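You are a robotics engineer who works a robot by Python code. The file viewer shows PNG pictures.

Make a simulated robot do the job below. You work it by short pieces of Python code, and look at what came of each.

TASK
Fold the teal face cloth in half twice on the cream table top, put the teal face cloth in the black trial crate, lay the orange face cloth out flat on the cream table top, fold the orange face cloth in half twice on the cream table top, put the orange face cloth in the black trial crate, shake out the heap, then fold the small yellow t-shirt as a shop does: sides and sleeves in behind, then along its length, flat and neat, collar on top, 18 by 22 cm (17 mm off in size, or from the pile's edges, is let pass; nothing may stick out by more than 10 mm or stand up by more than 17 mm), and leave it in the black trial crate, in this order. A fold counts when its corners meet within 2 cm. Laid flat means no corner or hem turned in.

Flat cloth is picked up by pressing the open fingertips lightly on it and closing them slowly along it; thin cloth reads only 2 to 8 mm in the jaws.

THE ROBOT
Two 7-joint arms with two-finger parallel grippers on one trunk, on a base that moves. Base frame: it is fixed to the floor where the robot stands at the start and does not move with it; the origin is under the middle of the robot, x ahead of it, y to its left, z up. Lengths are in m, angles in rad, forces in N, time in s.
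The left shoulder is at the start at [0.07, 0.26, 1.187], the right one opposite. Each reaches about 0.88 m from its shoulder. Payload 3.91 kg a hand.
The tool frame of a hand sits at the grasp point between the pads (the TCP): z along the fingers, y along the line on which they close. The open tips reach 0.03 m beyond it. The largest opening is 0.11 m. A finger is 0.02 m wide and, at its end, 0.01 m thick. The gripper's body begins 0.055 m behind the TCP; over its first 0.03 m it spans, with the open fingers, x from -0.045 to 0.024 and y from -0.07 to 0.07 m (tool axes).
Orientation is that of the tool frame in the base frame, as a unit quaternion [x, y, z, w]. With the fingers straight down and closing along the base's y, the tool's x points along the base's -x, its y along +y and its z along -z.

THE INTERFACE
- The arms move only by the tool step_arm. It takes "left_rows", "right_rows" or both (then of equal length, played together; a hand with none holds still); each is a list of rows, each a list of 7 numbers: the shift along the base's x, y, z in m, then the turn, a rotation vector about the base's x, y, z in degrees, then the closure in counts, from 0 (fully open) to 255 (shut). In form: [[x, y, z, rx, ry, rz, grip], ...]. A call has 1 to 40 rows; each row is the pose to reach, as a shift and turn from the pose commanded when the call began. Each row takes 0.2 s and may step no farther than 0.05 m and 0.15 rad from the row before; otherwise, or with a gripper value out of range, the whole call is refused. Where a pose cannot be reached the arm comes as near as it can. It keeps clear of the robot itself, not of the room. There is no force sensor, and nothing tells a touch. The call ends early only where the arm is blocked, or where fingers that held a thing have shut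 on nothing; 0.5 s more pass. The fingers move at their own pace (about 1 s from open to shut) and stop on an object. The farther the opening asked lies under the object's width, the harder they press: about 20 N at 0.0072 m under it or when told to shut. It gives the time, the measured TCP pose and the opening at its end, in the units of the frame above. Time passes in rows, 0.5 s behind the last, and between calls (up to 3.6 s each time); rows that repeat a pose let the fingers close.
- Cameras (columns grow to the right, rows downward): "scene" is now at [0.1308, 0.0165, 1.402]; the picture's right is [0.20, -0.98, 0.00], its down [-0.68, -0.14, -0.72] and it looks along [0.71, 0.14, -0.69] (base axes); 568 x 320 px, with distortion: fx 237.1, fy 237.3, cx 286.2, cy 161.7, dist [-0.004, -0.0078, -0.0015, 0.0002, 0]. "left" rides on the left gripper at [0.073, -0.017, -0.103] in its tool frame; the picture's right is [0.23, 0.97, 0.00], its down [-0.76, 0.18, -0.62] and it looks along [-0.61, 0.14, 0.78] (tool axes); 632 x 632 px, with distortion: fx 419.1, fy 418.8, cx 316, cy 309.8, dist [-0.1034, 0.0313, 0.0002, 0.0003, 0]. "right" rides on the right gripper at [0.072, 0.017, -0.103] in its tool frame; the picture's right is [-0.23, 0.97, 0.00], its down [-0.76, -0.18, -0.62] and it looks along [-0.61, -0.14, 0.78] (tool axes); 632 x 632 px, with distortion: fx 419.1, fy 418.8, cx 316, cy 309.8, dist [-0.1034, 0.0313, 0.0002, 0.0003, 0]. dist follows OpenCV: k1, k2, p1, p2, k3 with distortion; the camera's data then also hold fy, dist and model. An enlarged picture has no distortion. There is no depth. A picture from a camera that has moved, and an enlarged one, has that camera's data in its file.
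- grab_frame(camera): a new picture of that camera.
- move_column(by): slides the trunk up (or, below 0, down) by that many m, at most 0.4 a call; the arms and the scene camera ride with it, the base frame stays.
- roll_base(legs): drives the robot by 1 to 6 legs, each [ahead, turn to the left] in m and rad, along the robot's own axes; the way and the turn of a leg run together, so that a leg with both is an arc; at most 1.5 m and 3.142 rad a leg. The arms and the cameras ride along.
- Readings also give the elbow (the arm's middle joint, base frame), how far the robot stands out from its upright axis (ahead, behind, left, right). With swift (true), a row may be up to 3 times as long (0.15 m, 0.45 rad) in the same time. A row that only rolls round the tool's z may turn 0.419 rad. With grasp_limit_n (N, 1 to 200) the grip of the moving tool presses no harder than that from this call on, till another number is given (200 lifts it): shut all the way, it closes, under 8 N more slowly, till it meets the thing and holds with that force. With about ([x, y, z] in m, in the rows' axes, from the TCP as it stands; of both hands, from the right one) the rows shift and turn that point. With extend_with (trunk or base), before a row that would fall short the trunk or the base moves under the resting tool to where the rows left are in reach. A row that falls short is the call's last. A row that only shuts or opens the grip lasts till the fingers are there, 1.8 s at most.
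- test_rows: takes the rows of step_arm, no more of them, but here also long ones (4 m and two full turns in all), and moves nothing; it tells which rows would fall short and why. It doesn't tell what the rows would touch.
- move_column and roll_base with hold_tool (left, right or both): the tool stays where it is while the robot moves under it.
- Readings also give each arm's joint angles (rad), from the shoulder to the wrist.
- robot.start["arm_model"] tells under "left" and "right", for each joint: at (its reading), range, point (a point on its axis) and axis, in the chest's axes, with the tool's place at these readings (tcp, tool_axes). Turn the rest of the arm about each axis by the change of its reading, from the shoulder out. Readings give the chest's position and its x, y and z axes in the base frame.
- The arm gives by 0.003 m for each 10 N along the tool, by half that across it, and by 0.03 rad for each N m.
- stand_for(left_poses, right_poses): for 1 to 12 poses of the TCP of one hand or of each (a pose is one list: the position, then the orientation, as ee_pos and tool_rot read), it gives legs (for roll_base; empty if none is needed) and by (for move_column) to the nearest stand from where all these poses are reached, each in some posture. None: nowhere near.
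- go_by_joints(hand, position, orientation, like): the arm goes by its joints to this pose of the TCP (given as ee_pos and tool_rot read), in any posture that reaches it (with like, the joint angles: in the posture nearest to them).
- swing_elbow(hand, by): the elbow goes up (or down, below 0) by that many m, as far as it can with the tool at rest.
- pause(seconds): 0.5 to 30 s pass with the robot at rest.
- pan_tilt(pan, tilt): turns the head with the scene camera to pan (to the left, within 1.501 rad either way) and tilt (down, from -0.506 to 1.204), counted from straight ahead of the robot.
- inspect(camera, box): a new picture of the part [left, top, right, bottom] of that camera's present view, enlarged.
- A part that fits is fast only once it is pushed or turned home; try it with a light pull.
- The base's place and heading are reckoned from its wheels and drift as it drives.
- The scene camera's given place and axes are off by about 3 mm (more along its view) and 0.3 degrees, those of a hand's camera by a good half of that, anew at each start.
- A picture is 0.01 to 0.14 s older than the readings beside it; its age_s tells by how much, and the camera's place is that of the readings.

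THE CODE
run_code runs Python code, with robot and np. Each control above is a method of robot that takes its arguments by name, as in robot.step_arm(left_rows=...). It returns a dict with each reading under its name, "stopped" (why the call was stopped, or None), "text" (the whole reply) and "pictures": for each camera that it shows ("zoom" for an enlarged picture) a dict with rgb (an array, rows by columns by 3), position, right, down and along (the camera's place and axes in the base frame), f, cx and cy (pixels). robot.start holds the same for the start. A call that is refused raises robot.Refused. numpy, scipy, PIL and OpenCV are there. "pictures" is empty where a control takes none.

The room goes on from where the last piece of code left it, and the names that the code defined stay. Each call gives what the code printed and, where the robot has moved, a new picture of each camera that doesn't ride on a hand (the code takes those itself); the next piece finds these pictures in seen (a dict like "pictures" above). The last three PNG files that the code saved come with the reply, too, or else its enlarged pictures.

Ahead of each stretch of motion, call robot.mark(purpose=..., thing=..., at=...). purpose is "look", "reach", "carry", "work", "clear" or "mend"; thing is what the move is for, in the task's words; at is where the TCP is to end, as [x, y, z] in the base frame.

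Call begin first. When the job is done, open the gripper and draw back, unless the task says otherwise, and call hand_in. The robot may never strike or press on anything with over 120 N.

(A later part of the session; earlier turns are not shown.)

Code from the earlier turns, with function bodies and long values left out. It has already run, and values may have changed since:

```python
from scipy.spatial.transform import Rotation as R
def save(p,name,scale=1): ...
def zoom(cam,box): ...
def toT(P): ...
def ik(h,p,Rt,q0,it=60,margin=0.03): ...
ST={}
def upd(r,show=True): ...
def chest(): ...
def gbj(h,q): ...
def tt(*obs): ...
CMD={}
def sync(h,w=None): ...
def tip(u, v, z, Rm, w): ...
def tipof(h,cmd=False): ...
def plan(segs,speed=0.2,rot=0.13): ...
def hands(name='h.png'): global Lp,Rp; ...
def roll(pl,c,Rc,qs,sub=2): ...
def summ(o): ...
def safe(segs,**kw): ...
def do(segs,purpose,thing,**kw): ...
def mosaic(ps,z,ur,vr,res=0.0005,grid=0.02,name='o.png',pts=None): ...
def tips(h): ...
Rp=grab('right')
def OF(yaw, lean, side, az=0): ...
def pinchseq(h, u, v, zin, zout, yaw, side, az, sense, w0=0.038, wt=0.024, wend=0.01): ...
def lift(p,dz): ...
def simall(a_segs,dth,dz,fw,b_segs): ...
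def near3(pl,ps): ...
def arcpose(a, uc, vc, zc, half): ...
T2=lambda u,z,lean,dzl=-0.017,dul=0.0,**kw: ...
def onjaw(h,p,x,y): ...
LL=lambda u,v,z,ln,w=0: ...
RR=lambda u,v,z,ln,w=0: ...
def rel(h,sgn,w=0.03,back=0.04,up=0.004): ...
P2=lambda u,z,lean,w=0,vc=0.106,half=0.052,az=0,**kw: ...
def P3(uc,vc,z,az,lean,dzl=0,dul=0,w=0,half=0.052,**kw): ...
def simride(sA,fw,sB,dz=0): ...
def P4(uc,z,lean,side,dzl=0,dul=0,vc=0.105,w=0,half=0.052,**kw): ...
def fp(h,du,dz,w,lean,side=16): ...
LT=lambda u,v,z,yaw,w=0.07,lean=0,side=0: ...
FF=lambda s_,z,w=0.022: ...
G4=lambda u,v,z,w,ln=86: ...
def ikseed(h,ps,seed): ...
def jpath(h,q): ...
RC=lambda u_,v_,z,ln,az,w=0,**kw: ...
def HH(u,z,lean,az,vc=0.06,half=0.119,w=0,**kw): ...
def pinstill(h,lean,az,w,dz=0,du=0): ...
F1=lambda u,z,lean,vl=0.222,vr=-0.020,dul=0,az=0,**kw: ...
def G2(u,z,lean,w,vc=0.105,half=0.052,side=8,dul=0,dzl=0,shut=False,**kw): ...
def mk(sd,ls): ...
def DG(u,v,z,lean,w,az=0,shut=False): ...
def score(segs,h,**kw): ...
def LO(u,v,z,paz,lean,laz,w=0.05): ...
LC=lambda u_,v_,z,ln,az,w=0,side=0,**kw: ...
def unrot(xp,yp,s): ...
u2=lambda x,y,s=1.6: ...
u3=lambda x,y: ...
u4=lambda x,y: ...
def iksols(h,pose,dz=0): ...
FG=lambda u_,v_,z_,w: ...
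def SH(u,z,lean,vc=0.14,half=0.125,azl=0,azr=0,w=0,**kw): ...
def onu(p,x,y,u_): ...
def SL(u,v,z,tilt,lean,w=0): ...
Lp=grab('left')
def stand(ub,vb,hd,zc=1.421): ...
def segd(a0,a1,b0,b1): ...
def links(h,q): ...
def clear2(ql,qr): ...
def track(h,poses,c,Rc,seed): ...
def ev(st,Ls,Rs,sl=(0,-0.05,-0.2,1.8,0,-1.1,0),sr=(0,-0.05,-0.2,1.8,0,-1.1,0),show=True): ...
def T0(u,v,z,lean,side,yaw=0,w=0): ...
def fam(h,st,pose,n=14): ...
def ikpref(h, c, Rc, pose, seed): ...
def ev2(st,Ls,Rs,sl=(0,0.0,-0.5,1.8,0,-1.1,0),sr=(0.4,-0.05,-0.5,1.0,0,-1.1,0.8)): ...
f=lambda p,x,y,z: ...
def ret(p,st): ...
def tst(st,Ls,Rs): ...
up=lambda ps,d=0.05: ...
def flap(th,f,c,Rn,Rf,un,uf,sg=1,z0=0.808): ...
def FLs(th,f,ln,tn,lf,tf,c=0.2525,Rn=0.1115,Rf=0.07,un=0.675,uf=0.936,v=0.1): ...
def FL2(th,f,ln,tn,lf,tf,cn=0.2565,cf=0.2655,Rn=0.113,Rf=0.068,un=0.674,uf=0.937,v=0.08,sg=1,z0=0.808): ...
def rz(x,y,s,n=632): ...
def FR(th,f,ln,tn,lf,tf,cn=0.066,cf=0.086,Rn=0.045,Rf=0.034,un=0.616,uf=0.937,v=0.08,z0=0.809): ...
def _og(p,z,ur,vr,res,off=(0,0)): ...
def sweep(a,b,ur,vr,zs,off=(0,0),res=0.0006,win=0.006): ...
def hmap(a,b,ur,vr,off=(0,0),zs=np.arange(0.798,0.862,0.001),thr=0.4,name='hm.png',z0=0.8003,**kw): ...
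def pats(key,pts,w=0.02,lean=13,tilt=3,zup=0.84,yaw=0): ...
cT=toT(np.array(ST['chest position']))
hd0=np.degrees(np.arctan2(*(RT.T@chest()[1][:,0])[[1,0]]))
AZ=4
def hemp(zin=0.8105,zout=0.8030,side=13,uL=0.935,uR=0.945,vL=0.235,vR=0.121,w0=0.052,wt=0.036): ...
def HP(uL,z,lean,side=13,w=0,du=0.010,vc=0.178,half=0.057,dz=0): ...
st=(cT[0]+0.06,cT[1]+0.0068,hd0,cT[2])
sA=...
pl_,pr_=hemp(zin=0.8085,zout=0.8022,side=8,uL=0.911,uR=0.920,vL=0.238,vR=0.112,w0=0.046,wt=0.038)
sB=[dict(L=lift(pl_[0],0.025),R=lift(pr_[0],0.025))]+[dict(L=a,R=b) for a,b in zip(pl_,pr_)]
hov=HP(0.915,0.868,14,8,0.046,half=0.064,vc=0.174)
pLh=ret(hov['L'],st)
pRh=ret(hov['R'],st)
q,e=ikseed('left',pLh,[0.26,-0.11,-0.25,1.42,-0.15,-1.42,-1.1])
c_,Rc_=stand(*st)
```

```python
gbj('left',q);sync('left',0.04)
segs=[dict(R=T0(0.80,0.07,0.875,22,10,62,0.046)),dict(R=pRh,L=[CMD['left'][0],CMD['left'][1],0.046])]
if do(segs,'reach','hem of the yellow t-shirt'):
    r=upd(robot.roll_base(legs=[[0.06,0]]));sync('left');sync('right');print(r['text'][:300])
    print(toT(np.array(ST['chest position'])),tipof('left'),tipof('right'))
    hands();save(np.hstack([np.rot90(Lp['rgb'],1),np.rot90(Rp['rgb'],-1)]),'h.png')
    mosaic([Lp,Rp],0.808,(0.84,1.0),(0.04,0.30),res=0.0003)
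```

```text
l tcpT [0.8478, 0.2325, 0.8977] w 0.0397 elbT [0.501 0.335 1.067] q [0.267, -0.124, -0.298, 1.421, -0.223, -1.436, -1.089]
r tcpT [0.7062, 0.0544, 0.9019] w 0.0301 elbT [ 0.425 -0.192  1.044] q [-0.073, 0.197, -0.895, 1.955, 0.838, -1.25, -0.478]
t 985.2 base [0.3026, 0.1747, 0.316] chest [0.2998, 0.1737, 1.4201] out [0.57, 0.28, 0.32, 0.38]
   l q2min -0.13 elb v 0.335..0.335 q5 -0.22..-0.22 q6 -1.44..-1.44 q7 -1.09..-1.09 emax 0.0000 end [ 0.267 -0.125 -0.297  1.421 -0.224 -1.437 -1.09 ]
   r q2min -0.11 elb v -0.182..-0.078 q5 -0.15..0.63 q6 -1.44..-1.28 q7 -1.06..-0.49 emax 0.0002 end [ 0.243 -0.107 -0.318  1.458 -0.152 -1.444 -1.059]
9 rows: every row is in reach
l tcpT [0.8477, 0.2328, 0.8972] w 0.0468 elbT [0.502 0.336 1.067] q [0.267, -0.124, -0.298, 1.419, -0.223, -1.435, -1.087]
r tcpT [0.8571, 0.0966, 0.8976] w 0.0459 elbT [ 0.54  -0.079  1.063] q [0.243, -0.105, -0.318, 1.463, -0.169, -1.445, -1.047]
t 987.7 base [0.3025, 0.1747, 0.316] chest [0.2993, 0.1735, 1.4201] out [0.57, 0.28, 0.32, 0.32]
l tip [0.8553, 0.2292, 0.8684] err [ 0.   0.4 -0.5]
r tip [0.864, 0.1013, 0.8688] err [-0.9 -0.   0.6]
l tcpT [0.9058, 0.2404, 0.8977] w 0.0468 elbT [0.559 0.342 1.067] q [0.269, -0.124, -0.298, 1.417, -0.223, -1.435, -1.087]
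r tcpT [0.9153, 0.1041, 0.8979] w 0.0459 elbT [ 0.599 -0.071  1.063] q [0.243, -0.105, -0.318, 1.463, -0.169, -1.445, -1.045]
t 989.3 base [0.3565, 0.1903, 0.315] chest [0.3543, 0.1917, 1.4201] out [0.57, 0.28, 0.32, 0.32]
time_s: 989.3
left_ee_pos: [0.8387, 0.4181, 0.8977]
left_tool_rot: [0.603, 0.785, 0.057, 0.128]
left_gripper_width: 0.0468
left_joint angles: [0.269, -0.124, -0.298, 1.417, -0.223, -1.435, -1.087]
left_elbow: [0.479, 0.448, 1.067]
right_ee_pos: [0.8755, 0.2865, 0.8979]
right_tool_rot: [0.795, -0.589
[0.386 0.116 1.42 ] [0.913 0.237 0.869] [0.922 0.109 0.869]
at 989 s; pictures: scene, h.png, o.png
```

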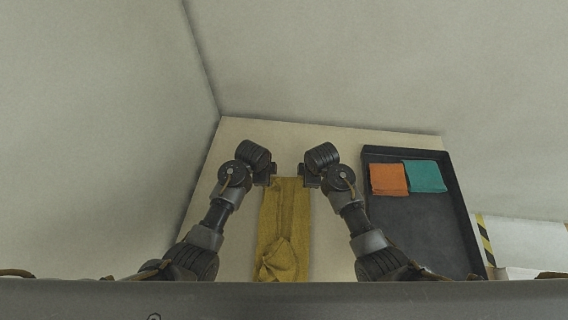

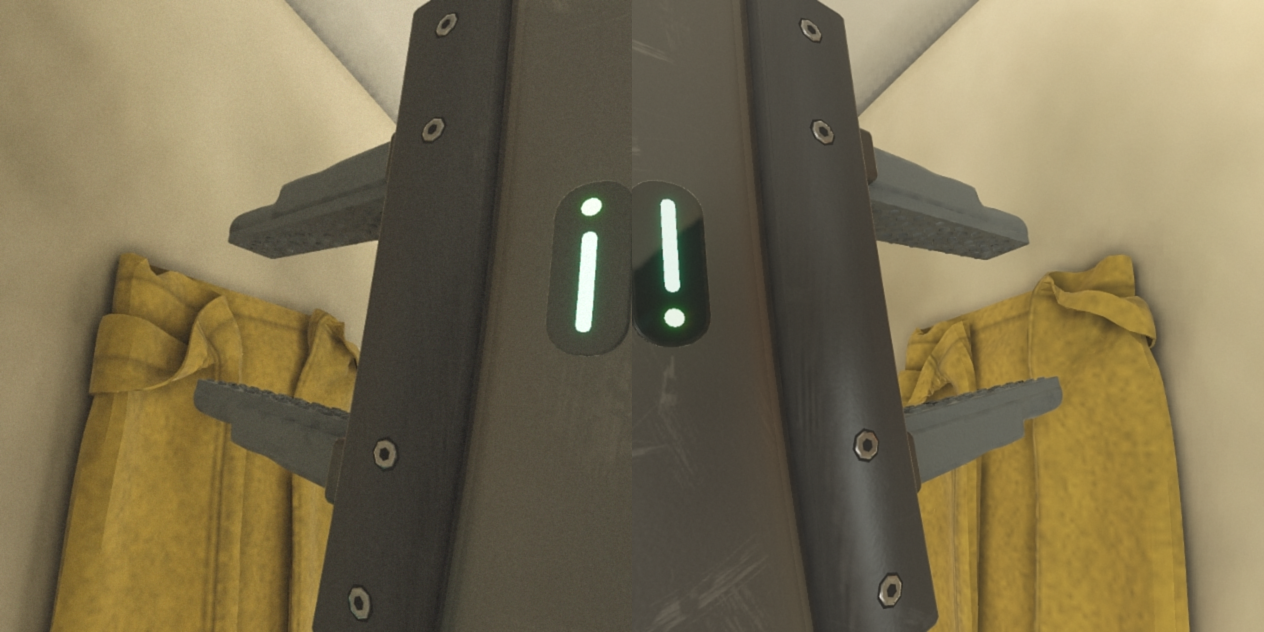

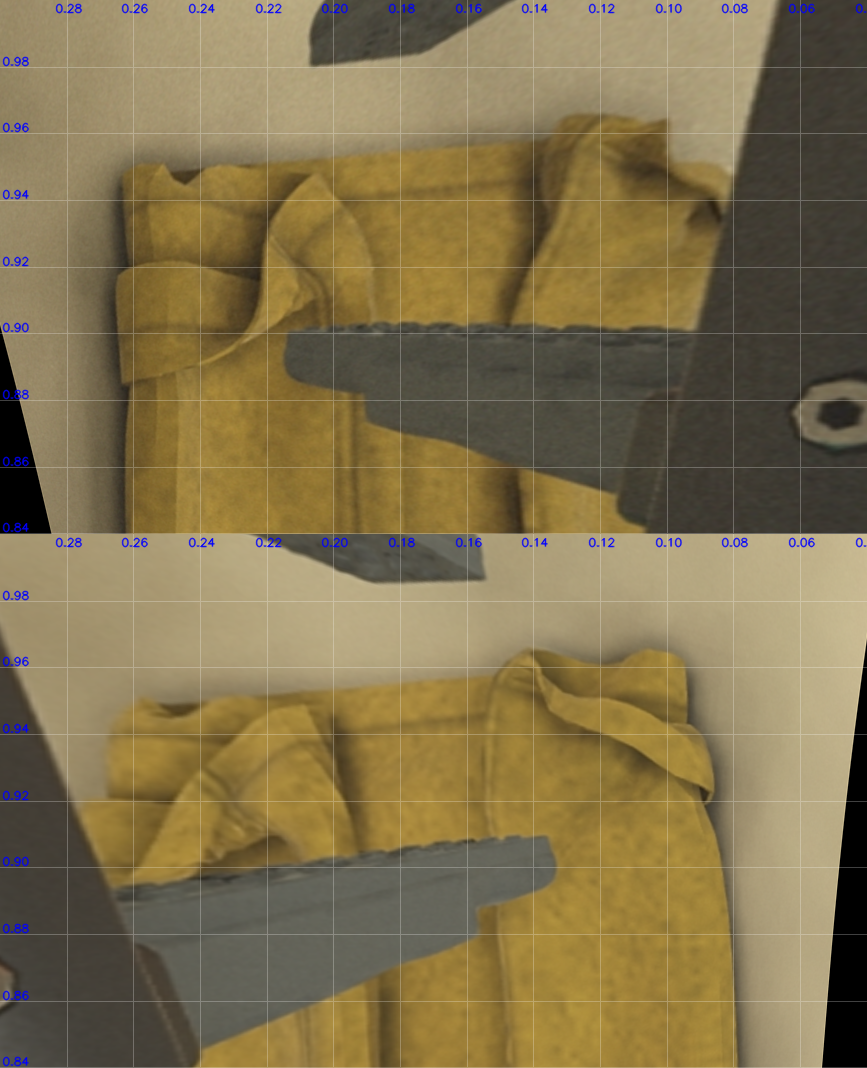

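```python
pl_=pinchseq('left',0.913,0.238,0.8092,0.8021,-90,-8,AZ,-1,w0=0.045,wt=0.038)
pr_=pinchseq('right',0.926,0.114,0.8080,0.8021,90,8,AZ,-1,w0=0.045,wt=0.037)
sB=[dict(L=lift(pl_[0],0.028),R=lift(pr_[0],0.028),v=0.12),dict(L=pl_[0],R=pr_[0],v=0.06)]+[dict(L=a,R=b,n=1) for a,b in zip(pl_[1:],pr_[1:])]+[dict(L=pl_[-1],R=pr_[-1],n=2)]
if do(sB,'reach','hem of the yellow t-shirt'):
    hands();save(np.hstack([np.rot90(Lp['rgb'],1),np.rot90(Rp['rgb'],-1)]),'h.png')
```

```text
l q2min -0.23 elb v 0.322..0.330 q5 -0.25..-0.18 q6 -1.52..-1.33 q7 -1.23..-1.12 emax 0.0002 end [ 0.629 -0.222 -0.071  0.614 -0.216 -1.427 -1.191]
   r q2min -0.22 elb v -0.054..-0.024 q5 -0.20..-0.17 q6 -1.52..-1.37 q7 -1.16..-1.08 emax 0.0003 end [ 0.562 -0.218 -0.064  0.738 -0.186 -1.445 -1.149]
15 rows: every row is in reach
l tcpT [0.9236, 0.2429, 0.8371] w 0.0034 elbT [0.681 0.334 1.143] q [0.648, -0.199, -0.091, 0.585, -0.386, -1.401, -1.028]
r tcpT [0.9369, 0.1102, 0.8359] w 0.0047 elbT [ 0.712 -0.037  1.131] q [0.6, -0.178, -0.086, 0.675, -0.459, -1.403, -0.888]
t 994.0 base [0.3563, 0.1902, 0.315] chest [0.3555, 0.1921, 1.4201] out [0.64, 0.28, 0.33, 0.33]
l tip [0.9184, 0.2383, 0.8079] err [ 0.5 -0.  -0.4]
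r tip [0.9318, 0.114, 0.8066] err [ 0.8 -0.4 -0.6]
at 994 s; pictures: scene, h.png
```

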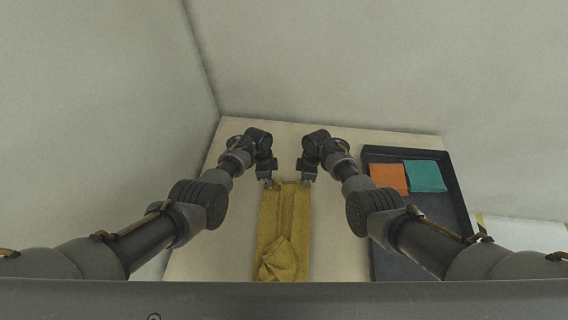

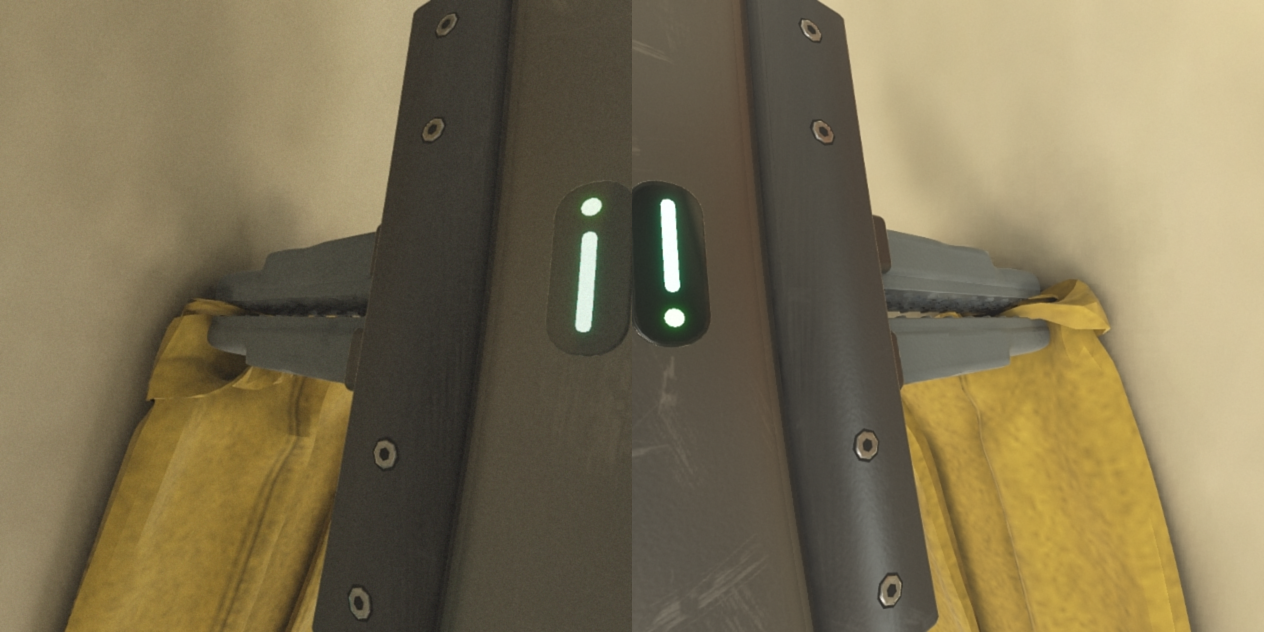

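```python
def HF(th,f,lean,side=8,R_=0.177,w=0,du=0,dz=0,v=0.12):
    a=np.radians(th);k_=(1-np.cos(a))/2;z=0.812+0.012*k_+f*R_*np.sin(a)+dz;d=f*R_*np.cos(a)+du
    return dict(L=tip(0.7385+d,0.238-0.0185*k_,z,OF(-90,lean,-side,AZ),w),R=tip(0.7485+d,0.114-0.0185*k_,z,OF(90,lean,side,AZ),w),v=v)
a_=[HF(8,1,0),HF(20,0.98,14),HF(42,0.95,32)]
b_=[HF(65,0.93,38),HF(90,0.93,44),HF(118,0.88,50),HF(143,0.89,54),HF(162,0.95,56),HF(175,1,56)]
simall(a_,0,0,-0.18,b_)
```

```text
a
   l q2min -0.19 elb v 0.334..0.463 q5 -0.52..-0.22 q6 -1.49..-1.34 q7 -0.96..-0.60 emax 0.0002 end [ 0.217  0.24  -0.763  1.866 -0.224 -1.339 -0.603]
   r q2min -0.17 elb v -0.205..-0.043 q5 -0.55..-0.20 q6 -1.49..-1.39 q7 -0.82..-0.37 emax 0.0002 end [ 0.316  0.297 -0.939  1.866 -0.196 -1.385 -0.368]
hold
   l q2min 0.03 elb v 0.384..0.463 q5 -0.37..-0.22 q6 -1.34..-1.10 q7 -0.75..-0.60 emax 0.0002 end [ 0.546  0.032 -0.521  1.228 -0.37  -1.096 -0.749]
   r q2min 0.07 elb v -0.205..-0.136 q5 -0.36..-0.20 q6 -1.39..-1.12 q7 -0.55..-0.37 emax 0.0002 end [ 0.579  0.069 -0.652  1.241 -0.36  -1.116 -0.546]
b
   l q2min 0.06 elb v 0.394..0.524 q5 -0.36..1.44 q6 -1.26..-0.75 q7 -1.24..-0.65 emax 0.0003 end [ 0.312  0.34  -1.936  1.612  1.359 -0.748 -0.979]
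   r q2min -0.08 elb v -0.245..-0.075 q5 -0.42..0.63 q6 -1.74..-1.17 q7 -0.52..1.40 emax 0.0003 end [ 0.907 -0.081 -2.536  1.654 -0.417 -1.715  1.398]
at 994 s; pictures: none, as the robot has not moved
```

```python
def simseq(seq,qs=None,quiet=False):
    c,Rc=chest();qs=dict(qs or {h:np.array(ST[h+'_joint angles']) for h in CMD});sv=dict(CMD);mx=0
    try:
      for it in seq:
        if isinstance(it,list):
            pl=plan(it);o=roll(pl,c,Rc,qs)
            for h in pl: qs[h]=o[h][-1][0];CMD[h]=list(pl[h][-1])
        else:
            kind,fw,dth,dz=it;o={h:[] for h in qs};c0,R0_=c.copy(),Rc.copy();P0=dict(CMD)
            for k_ in np.linspace(0.1,1,10):
                Rc=R.from_euler('z',dth*k_,degrees=True).as_matrix()@R0_;c=c+(R.from_euler('z',dth*(k_-0.05),degrees=True).as_matrix()@R0_)[:,0]*fw*0.1+[0,0,dz*0.1]
                for h in qs:
                    if kind=='ride': CMD[h]=[c+Rc@R0_.T@(P0[h][0]-c0),Rc@R0_.T@P0[h][1],P0[h][2]]
                    qs[h],e,pts=ik(h,Rc.T@(CMD[h][0]-c),Rc.T@CMD[h][1],qs[h]);o[h].append((qs[h],e,toT(c+Rc@pts[3])))
            if not quiet: print(it,'base',toT(c).round(3))
        if not quiet: summ(o)
    finally: CMD.update(sv)
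    return qs
for sd in (8,13):
  print('side',sd)
  _=simseq([[HF(8,1,0,sd),HF(24,0.98,16,sd)],('hold',-0.09,0,0),[HF(45,0.95,27,sd),HF(68,0.93,34,sd)],('hold',-0.17,0,0),[HF(90,0.93,38,sd),HF(118,0.88,42,sd),HF(143,0.89,45,sd),HF(162,0.95,45,sd),HF(175,1,45,sd)]])
```

```text
side 8
   l q2min -0.19 elb v 0.334..0.356 q5 -0.52..-0.47 q6 -1.50..-1.46 q7 -0.96..-0.83 emax 0.0001 end [ 0.236 -0.085 -0.29   1.526 -0.505 -1.458 -0.826]
   r q2min -0.17 elb v -0.091..-0.043 q5 -0.56..-0.52 q6 -1.50..-1.46 q7 -0.82..-0.66 emax 0.0002 end [ 0.238 -0.052 -0.344  1.544 -0.523 -1.46  -0.664]
('hold', -0.09, 0, 0) base [0.298 0.106 1.42 ]
   l q2min -0.10 elb v 0.350..0.355 q5 -0.50..-0.46 q6 -1.45..-1.32 q7 -0.87..-0.83 emax 0.0003 end [ 0.485 -0.098 -0.279  1.156 -0.459 -1.318 -0.873]
   r q2min -0.07 elb v -0.090..-0.084 q5 -0.52..-0.48 q6 -1.45..-1.32 q7 -0.72..-0.67 emax 0.0003 end [ 0.48  -0.073 -0.333  1.183 -0.481 -1.321 -0.715]
   l q2min -0.08 elb v 0.356..0.426 q5 -0.46..-0.33 q6 -1.41..-1.35 q7 -0.85..-0.68 emax 0.0002 end [ 0.216  0.155 -0.599  1.909 -0.328 -1.414 -0.675]
   r q2min -0.04 elb v -0.191..-0.096 q5 -0.47..-0.27 q6 -1.46..-1.35 q7 -0.68..-0.44 emax 0.0002 end [ 0.322  0.225 -0.806  1.9   -0.271 -1.461 -0.435]
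('hold', -0.17, 0, 0) base [0.129 0.086 1.42 ]
   l q2min 0.01 elb v 0.368..0.415 q5 -0.39..-0.35 q6 -1.40..-1.17 q7 -0.81..-0.70 emax 0.0000 end [ 0.563  0.007 -0.439  1.292 -0.38  -1.171 -0.813]
   r q2min 0.04 elb v -0.183..-0.134 q5 -0.36..-0.29 q6 -1.44..-1.19 q7 -0.61..-0.47 emax 0.0000 end [ 0.602  0.039 -0.589  1.294 -0.353 -1.19  -0.609]
   l q2min 0.03 elb v 0.375..0.495 q5 -0.37..0.68 q6 -1.26..-0.90 q7 -0.86..-0.71 emax 0.0003 end [ 0.284  0.403 -1.426  1.673  0.683 -0.899 -0.823]
   r q2min 0.07 elb v -0.245..-0.147 q5 -0.33..0.79 q6 -1.31..-1.23 q7 -0.59..-0.21 emax 0.0003 end [ 0.72   0.244 -2.117  1.593  0.788 -1.23  -0.207]
side 13
   l q2min -0.20 elb v 0.327..0.334 q5 -0.60..-0.50 q6 -1.48..-1.43 q7 -0.97..-0.91 emax 0.0001 end [ 0.207 -0.153 -0.122  1.526 -0.602 -1.432 -0.906]
   r q2min -0.19 elb v -0.075..-0.043 q5 -0.63..-0.55 q6 -1.47..-1.42 q7 -0.84..-0.74 emax 0.0003 end [ 0.2   -0.11  -0.19   1.552 -0.609 -1.42  -0.742]
('hold', -0.09, 0, 0) base [0.298 0.106 1.42 ]
   l q2min -0.15 elb v 0.335..0.342 q5 -0.60..-0.52 q6 -1.42..-1.29 q7 -0.94..-0.91 emax 0.0003 end [ 0.466 -0.13  -0.14   1.154 -0.525 -1.293 -0.944]
   r q2min -0.11 elb v -0.078..-0.075 q5 -0.60..-0.54 q6 -1.41..-1.29 q7 -0.78..-0.74 emax 0.0003 end [ 0.451 -0.1   -0.202  1.193 -0.54  -1.287 -0.785]
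   l q2min -0.12 elb v 0.342..0.373 q5 -0.55..-0.49 q6 -1.36..-1.32 q7 -0.92..-0.83 emax 0.0002 end [ 0.108  0.006 -0.329  1.913 -0.492 -1.36  -0.832]
   r q2min -0.08 elb v -0.175..-0.087 q5 -0.54..-0.33 q6 -1.38..-1.31 q7 -0.76..-0.58 emax 0.0002 end [ 0.208  0.16  -0.614  1.916 -0.332 -1.377 -0.583]
('hold', -0.17, 0, 0) base [0.129 0.086 1.42 ]
   l q2min -0.05 elb v 0.352..0.368 q5 -0.51..-0.45 q6 -1.35..-1.14 q7 -0.92..-0.84 emax 0.0000 end [ 0.525 -0.045 -0.269  1.289 -0.453 -1.139 -0.924]
   r q2min 0.01 elb v -0.166..-0.127 q5 -0.41..-0.35 q6 -1.36..-1.14 q7 -0.72..-0.61 emax 0.0000 end [ 0.549  0.005 -0.439  1.307 -0.403 -1.14  -0.718]
   l q2min -0.03 elb v 0.355..0.446 q5 -0.46..0.33 q6 -1.21..-0.73 q7 -1.08..-0.88 emax 0.0002 end [-0.027  0.298 -0.864  1.704  0.331 -0.728 -1.073]
   r q2min 0.03 elb v -0.252..-0.137 q5 -0.38..0.76 q6 -1.23..-0.92 q7 -0.77..-0.63 emax 0.0003 end [ 0.339  0.326 -1.539  1.617  0.754 -0.919 -0.732]
at 994 s; pictures: none, as the robot has not moved
```

```python
if do([HF(8,1,0,11),HF(24,0.98,16,13)],'work','fold the yellow t-shirt along its length'):
    upd(robot.roll_base(legs=[[-0.09,0]],hold_tool='both'));sync('left');sync('right')
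    hands();save(np.hstack([np.rot90(Lp['rgb'],1),np.rot90(Rp['rgb'],-1)]),'h.png')
    Z3=zoom('scene',[205,140,375,290]);save(Z3,'z.png',2)
```

```text
l q2min -0.19 elb v 0.329..0.334 q5 -0.60..-0.48 q6 -1.49..-1.43 q7 -0.97..-0.91 emax 0.0001 end [ 0.207 -0.154 -0.122  1.526 -0.598 -1.432 -0.91 ]
   r q2min -0.18 elb v -0.075..-0.043 q5 -0.62..-0.54 q6 -1.48..-1.42 q7 -0.84..-0.75 emax 0.0002 end [ 0.199 -0.111 -0.19   1.552 -0.605 -1.42  -0.746]
5 rows: every row is in reach
l tcpT [0.8887, 0.2431, 0.9103] w 0.0031 elbT [0.547 0.347 1.063] q [0.232, -0.12, -0.143, 1.504, -0.75, -1.41, -0.733]
r tcpT [0.9001, 0.106, 0.9107] w 0.0047 elbT [ 0.589 -0.077  1.06 ] q [0.211, -0.103, -0.192, 1.541, -0.665, -1.417, -0.681]
t 996.5 base [0.3562, 0.1902, 0.315] chest [0.3562, 0.1922, 1.4205] out [0.56, 0.28, 0.32, 0.32]
l tip [0.8972, 0.2371, 0.8822] err [ 0.2 -0.1 -0.9]
r tip [0.9075, 0.1132, 0.8825] err [ 0.5  0.  -0.5]
l tcpT [0.8908, 0.2427, 0.9102] w 0.0031 elbT [0.547 0.357 1.103] q [0.492, -0.089, -0.195, 1.131, -0.646, -1.257, -0.778]
r tcpT [0.9022, 0.1059, 0.9107] w 0.0047 elbT [ 0.589 -0.083  1.098] q [0.466, -0.087, -0.218, 1.178, -0.59, -1.278, -0.719]
t 999.1 base [0.2721, 0.163, 0.316] chest [0.2729, 0.1649, 1.4205] out [0.64, 0.28, 0.32, 0.32]
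at 999 s; pictures: scene, h.png, z.png
```

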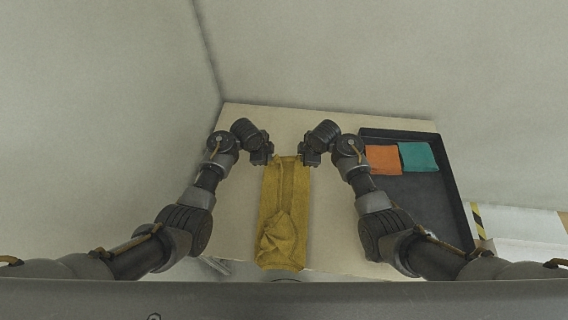

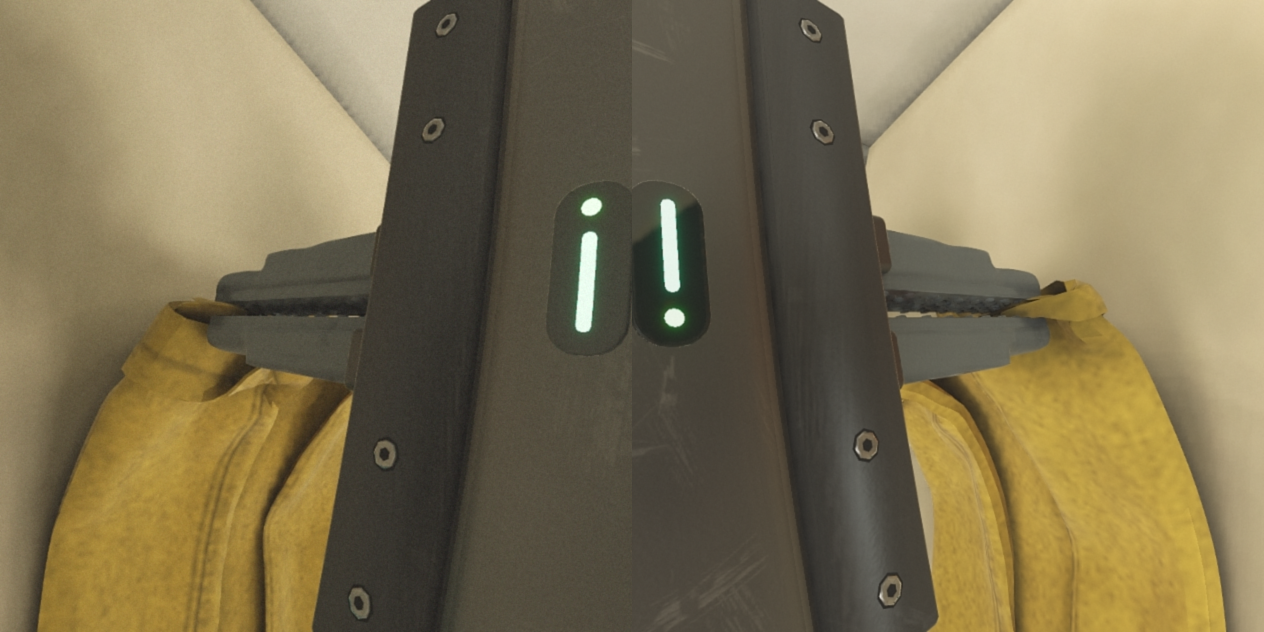

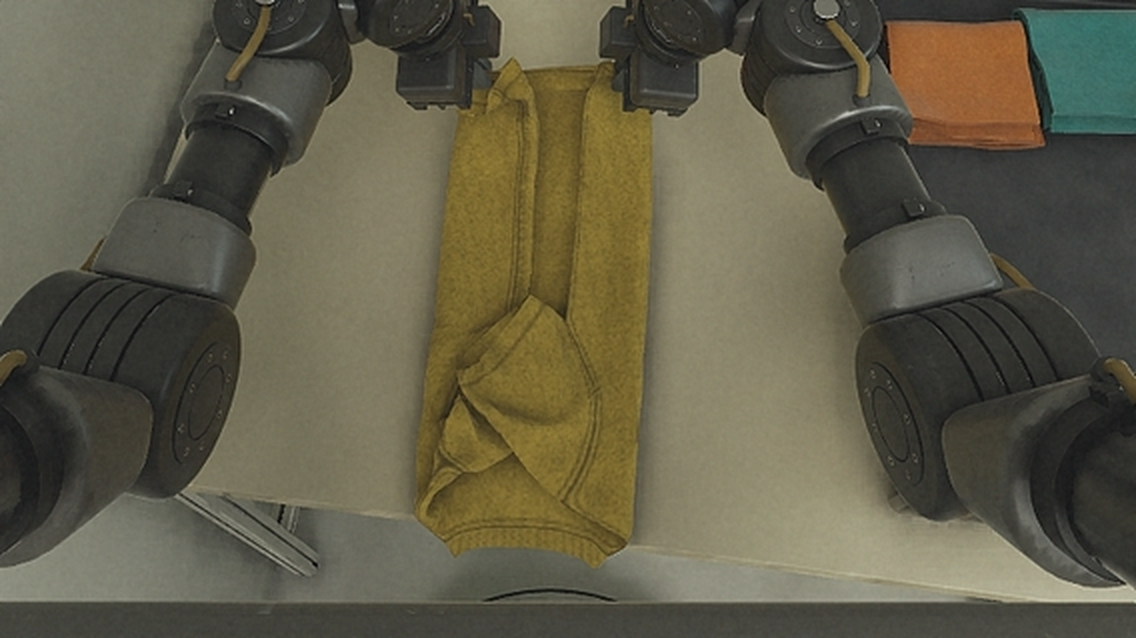

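```python
if do([HF(45,0.95,27,14),HF(68,0.93,34,14)],'work','fold the yellow t-shirt along its length'):
    upd(robot.roll_base(legs=[[-0.16,0]],hold_tool='both'));sync('left');sync('right')
    b_=[HF(90,0.93,38,14),HF(118,0.88,42,14)];c_=[HF(143,0.89,45,14),HF(162,0.95,45,14),HF(175,1,45,14)]
    safe(b_+c_)
    do(b_,'work','fold the yellow t-shirt along its length')
    hands();save(np.hstack([np.rot90(Lp['rgb'],1),np.rot90(Rp['rgb'],-1)]),'h.png')
    Z3=zoom('scene',[205,110,375,240]);save(Z3,'z.png',2)
```

```text
l q2min -0.08 elb v 0.357..0.378 q5 -0.71..-0.68 q6 -1.34..-1.29 q7 -0.75..-0.67 emax 0.0002 end [ 0.119  0.015 -0.293  1.913 -0.677 -1.341 -0.675]
   r q2min -0.07 elb v -0.174..-0.090 q5 -0.60..-0.41 q6 -1.36..-1.30 q7 -0.69..-0.54 emax 0.0002 end [ 0.195  0.154 -0.58   1.923 -0.408 -1.361 -0.544]
6 rows: every row is in reach
l tcpT [0.7839, 0.2385, 0.9924] w 0.0031 elbT [0.416 0.382 1.049] q [0.126, 0.026, -0.311, 1.913, -0.67, -1.344, -0.66]
r tcpT [0.7945, 0.0996, 0.9922] w 0.0047 elbT [ 0.501 -0.174  1.056] q [0.194, 0.154, -0.576, 1.923, -0.414, -1.363, -0.536]
t 1000.9 base [0.2722, 0.163, 0.316] chest [0.273, 0.1651, 1.4205] out [0.52, 0.28, 0.32, 0.37]
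l tip [0.8006, 0.2325, 0.9682] err [ 0.4  0.3 -0.2]
r tip [0.8102, 0.108, 0.968] err [-0.  -0.3 -0.3]
l tcpT [0.7848, 0.2372, 0.9923] w 0.0031 elbT [0.393 0.368 1.106] q [0.517, 0.0, -0.309, 1.335, -0.567, -1.127, -0.77]
r tcpT [0.7962, 0.0987, 0.9922] w 0.0047 elbT [ 0.454 -0.135  1.108] q [0.527, 0.026, -0.443, 1.356, -0.471, -1.141, -0.642]
t 1005.0 base [0.1238, 0.1128, 0.316] chest [0.1225, 0.1142, 1.4208] out [0.68, 0.28, 0.32, 0.33]
   l q2min 0.02 elb v 0.371..0.464 q5 -0.58..0.36 q6 -1.20..-0.72 q7 -1.03..-0.73 emax 0.0003 end [-0.023  0.345 -0.929  1.729  0.358 -0.718 -1.029]
   r q2min 0.05 elb v -0.258..-0.146 q5 -0.45..0.80 q6 -1.23..-0.91 q7 -0.77..-0.57 emax 0.0003 end [ 0.347  0.337 -1.599  1.637  0.796 -0.914 -0.723]
15 rows: every row is in reach
   l q2min 0.02 elb v 0.371..0.436 q5 -0.58..-0.21 q6 -1.20..-1.12 q7 -0.78..-0.73 emax 0.0002 end [ 0.181  0.239 -0.61   1.869 -0.209 -1.121 -0.782]
   r q2min 0.05 elb v -0.243..-0.146 q5 -0.45..0.11 q6 -1.23..-1.17 q7 -0.63..-0.57 emax 0.0003 end [ 0.389  0.331 -1.042  1.843  0.107 -1.196 -0.587]
7 rows: every row is in reach
l tcpT [0.6459, 0.2303, 0.9803] w 0.0031 elbT [0.266 0.435 1.06 ] q [0.183, 0.236, -0.609, 1.866, -0.211, -1.126, -0.782]
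r tcpT [0.6566, 0.0918, 0.9803] w 0.0043 elbT [ 0.407 -0.244  1.089] q [0.396, 0.335, -1.054, 1.841, 0.11, -1.192, -0.576]
t 1007.8 base [0.1239, 0.1128, 0.316] chest [0.1216, 0.1139, 1.4208] out [0.55, 0.28, 0.4, 0.43]
l tip [0.6658, 0.2245, 0.9586] err [0.4 0.1 0.3]
r tip [0.6756, 0.1004, 0.9588] err [0.2 0.  0.4]
at 1008 s; pictures: scene, h.png, z.png
```

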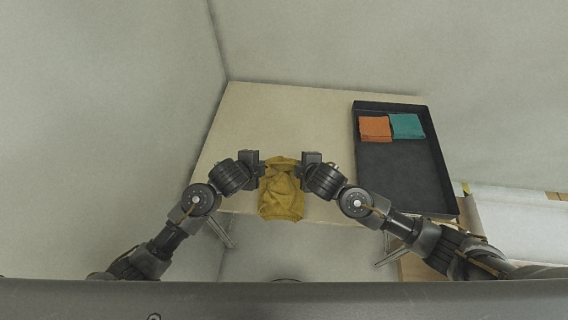

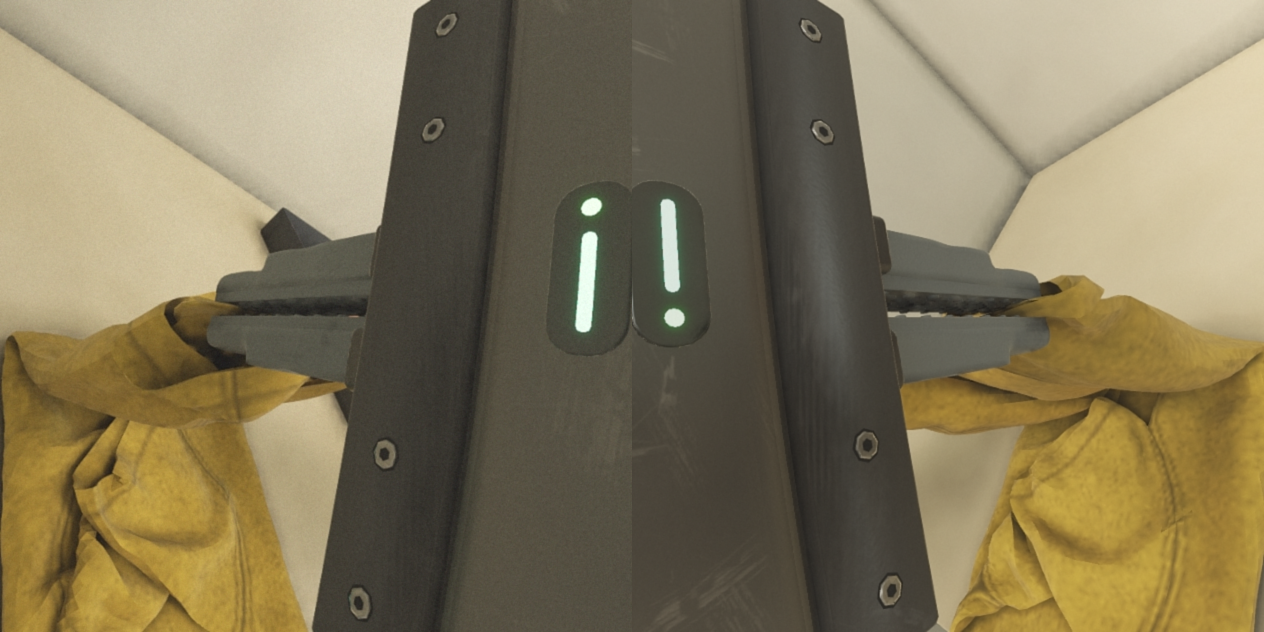

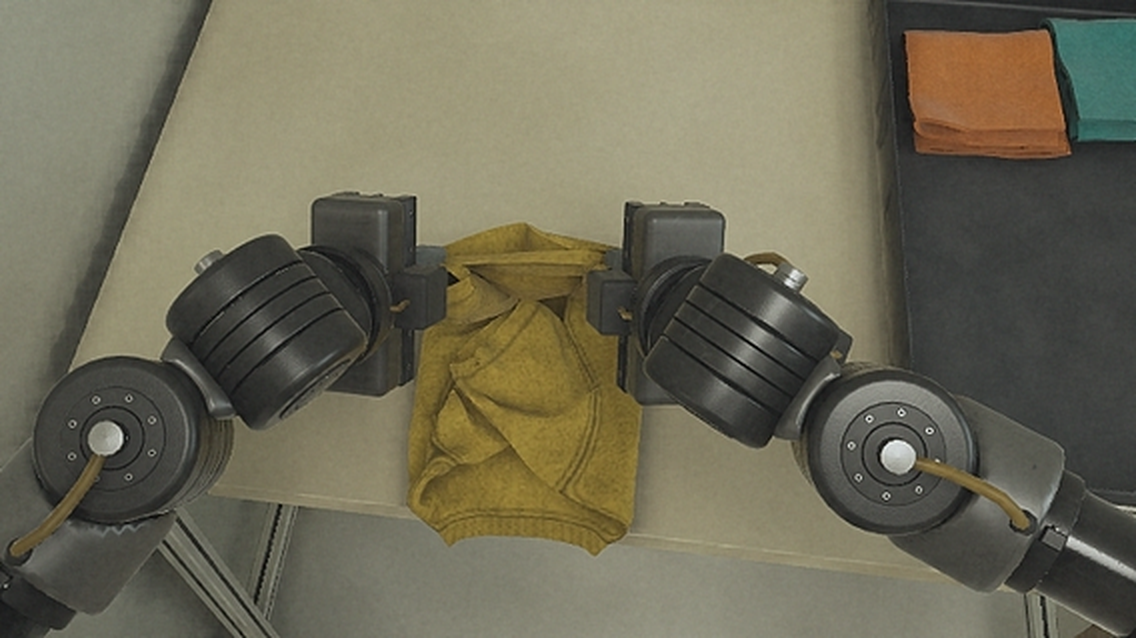

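```python
mosaic([Z3],0.803,(0.48,0.80),(0.02,0.30),res=0.0004,name='o0.png')
c_=[HF(143,0.89,44,16),HF(160,0.94,44,16)]
if do(c_,'work','fold the yellow t-shirt along its length'):
    hands();save(np.hstack([np.rot90(Lp['rgb'],1),np.rot90(Rp['rgb'],-1)]),'h.png')
    Z3=zoom('scene',[225,140,345,230]);save(Z3,'z.png',2)
```

```text
l q2min 0.28 elb v 0.447..0.462 q5 -0.11..0.19 q6 -1.07..-0.84 q7 -0.98..-0.82 emax 0.0002 end [-0.006  0.345 -0.817  1.839  0.187 -0.84  -0.981]
   r q2min 0.37 elb v -0.265..-0.255 q5 0.24..0.66 q6 -1.16..-0.98 q7 -0.74..-0.60 emax 0.0003 end [ 0.351  0.384 -1.465  1.774  0.657 -0.983 -0.738]
6 rows: every row is in reach
l tcpT [0.5611, 0.2272, 0.9012] w 0.0031 elbT [0.189 0.462 1.057] q [-0.005, 0.347, -0.827, 1.84, 0.206, -0.838, -0.99]
r tcpT [0.5726, 0.087, 0.9014] w 0.0043 elbT [ 0.381 -0.259  1.081] q [0.351, 0.379, -1.471, 1.772, 0.677, -0.984, -0.747]
t 1009.7 base [0.1239, 0.1128, 0.316] chest [0.1215, 0.114, 1.4209] out [0.46, 0.28, 0.44, 0.43]
l tip [0.5818, 0.2205, 0.8806] err [-0.3  0.4  0. ]
r tip [0.5921, 0.0966, 0.8807] err [-0.   0.5  0.2]
at 1010 s; pictures: scene, o0.png, h.png, z.png
```

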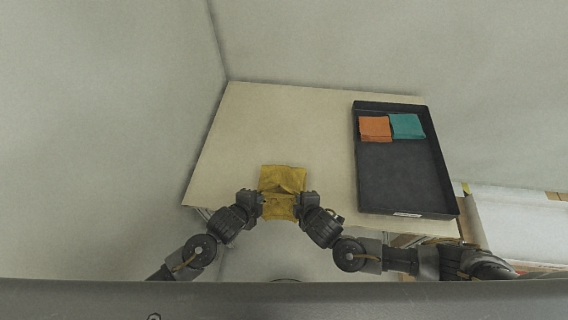

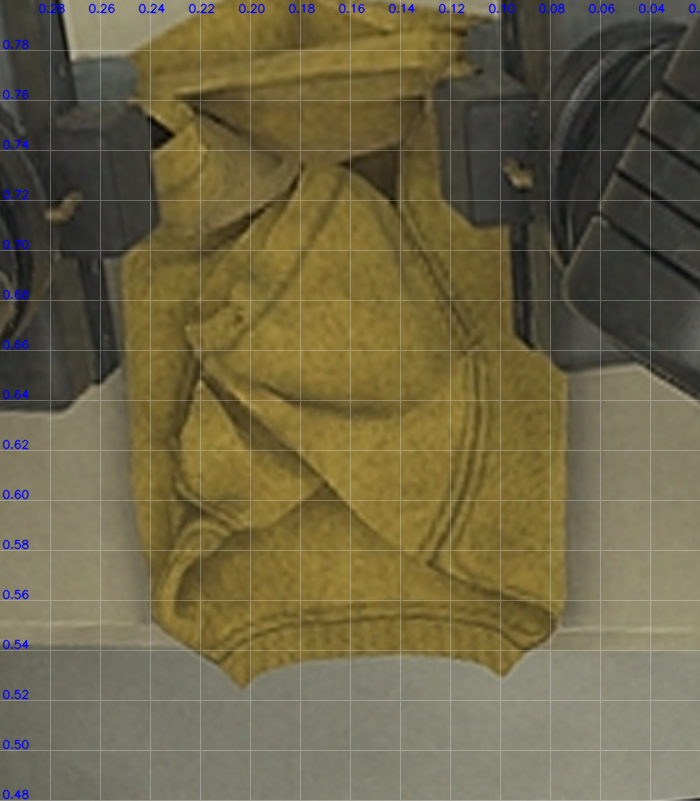

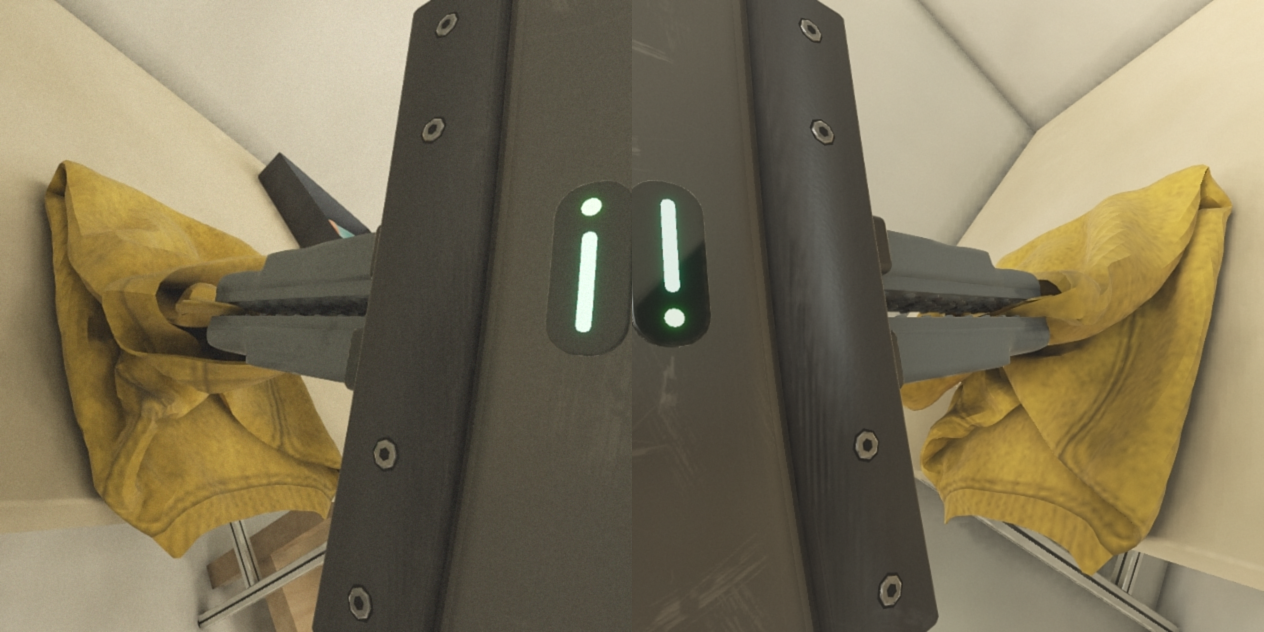

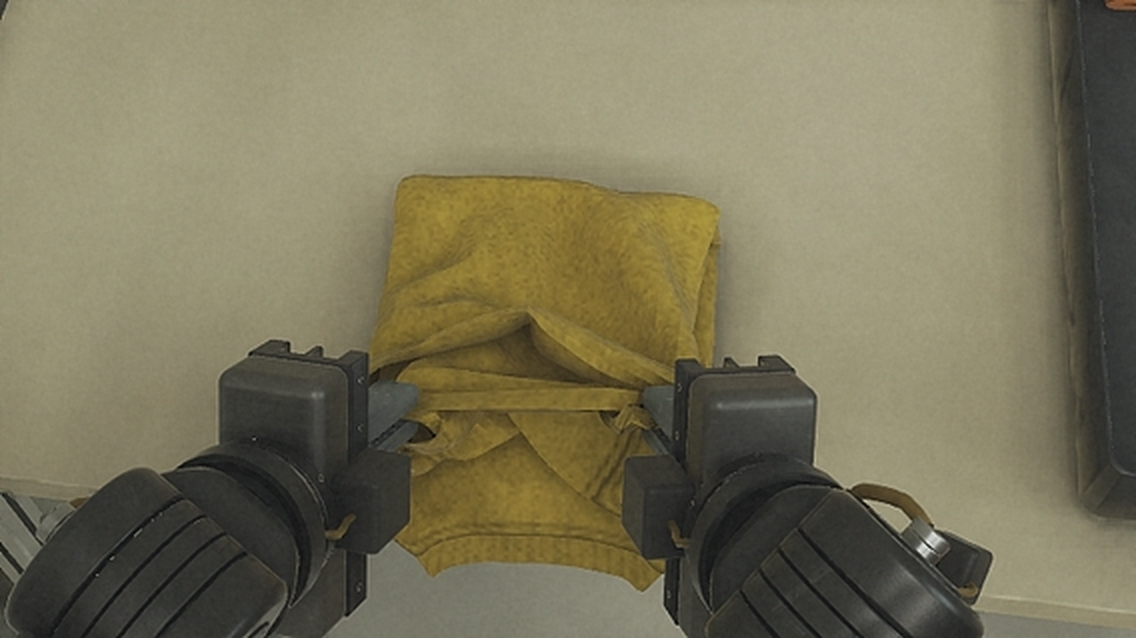

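```python
uL_=lambda c,r:(631-r,c)
uR_=lambda c,r:(r,631-(c-632))
print('left tip',tt((Lp,*uL_(180,557)),(Rp,*uR_(946,521))))
print('right tip',tt((Lp,*uL_(326,513)),(Rp,*uR_(1093,573))))
print('scene',tt((Lp,*uL_(180,557)),(Z3,433/2,576/2)),tt((Rp,*uR_(1093,573)),(Z3,642/2,590/2)))
print('fold corners',tt((Lp,*uL_(66,161)),(Z3,402/2,178/2)),tt((Rp,*uR_(1205,167)),(Z3,716/2,206/2)))
mosaic([Lp,Rp],0.805,(0.48,0.80),(0.02,0.30),res=0.0005)
```

```text
left tip (array([0.529, 0.205, 0.797]), array([0.001, 0.001]))
right tip (array([0.534, 0.099, 0.799]), array([0.001, 0.001]))
scene (array([0.528, 0.203, 0.795]), array([0.001, 0.001])) (array([0.532, 0.099, 0.798]), array([0.001, 0.001]))
fold corners (array([0.738, 0.252, 0.829]), array([0.001, 0.001])) (array([0.737, 0.078, 0.831]), array([0., 0.]))
at 1010 s; pictures: o.png
```

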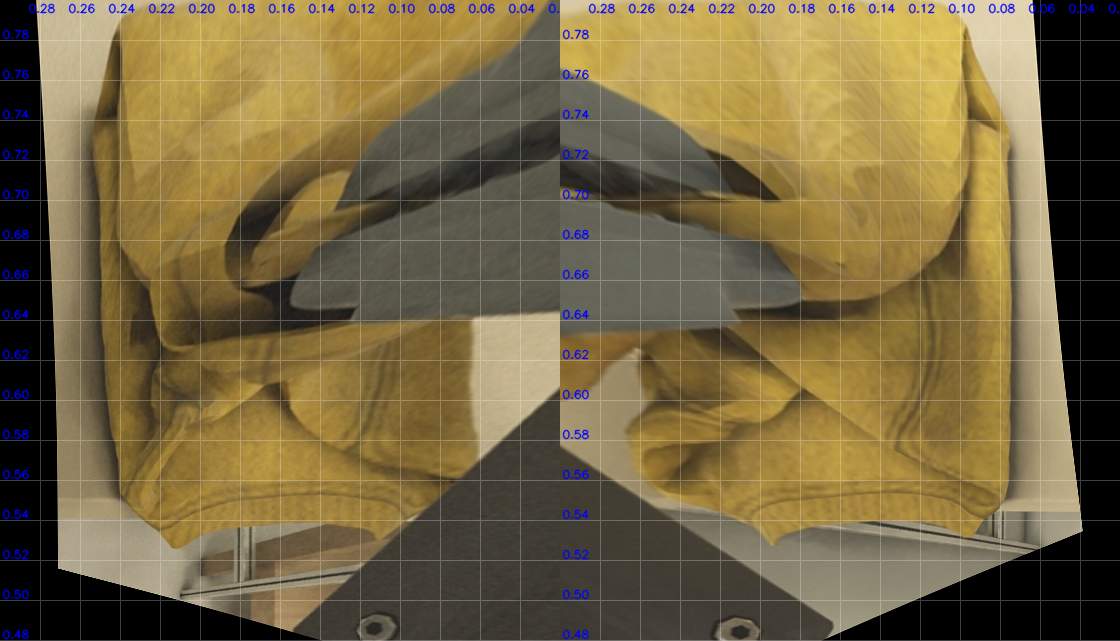

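```python
def HL(uL,uR,z,lean,side=16,w=0,vL=0.2205,vR=0.0955,v=0.08): return dict(L=tip(uL,vL,z,OF(-90,lean,-side,AZ),w),R=tip(uR,vR,z,OF(90,lean,side,AZ),w),v=v)
if do([HL(0.575,0.583,0.85,44),HL(0.572,0.579,0.828,44)],'work','fold the yellow t-shirt along its length'):
    hands();save(np.hstack([np.rot90(Lp['rgb'],1),np.rot90(Rp['rgb'],-1)]),'h.png')
    Z3=zoom('scene',[230,150,335,230]);save(Z3,'z.png',2.2)
```

```text
l q2min 0.33 elb v 0.454..0.461 q5 0.20..0.21 q6 -0.79..-0.68 q7 -0.98..-0.98 emax 0.0003 end [-0.023  0.327 -0.844  1.675  0.212 -0.676 -0.977]
   r q2min 0.35 elb v -0.259..-0.251 q5 0.63..0.65 q6 -0.94..-0.84 q7 -0.72..-0.67 emax 0.0003 end [ 0.304  0.351 -1.485  1.607  0.632 -0.842 -0.668]
4 rows: every row is in reach
l tcpT [0.5519, 0.2273, 0.8487] w 0.0031 elbT [0.183 0.453 1.055] q [-0.023, 0.326, -0.848, 1.672, 0.223, -0.672, -0.984]
r tcpT [0.559, 0.086, 0.8485] w 0.0043 elbT [ 0.363 -0.251  1.072] q [0.298, 0.351, -1.478, 1.606, 0.632, -0.836, -0.675]
t 1011.2 base [0.1239, 0.1128, 0.316] chest [0.1214, 0.114, 1.4209] out [0.45, 0.28, 0.44, 0.43]
l tip [0.5725, 0.2205, 0.828] err [0.5 0.  0. ]
r tip [0.5784, 0.0957, 0.8278] err [-0.6  0.2 -0.2]
at 1011 s; pictures: scene, h.png, z.png
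```

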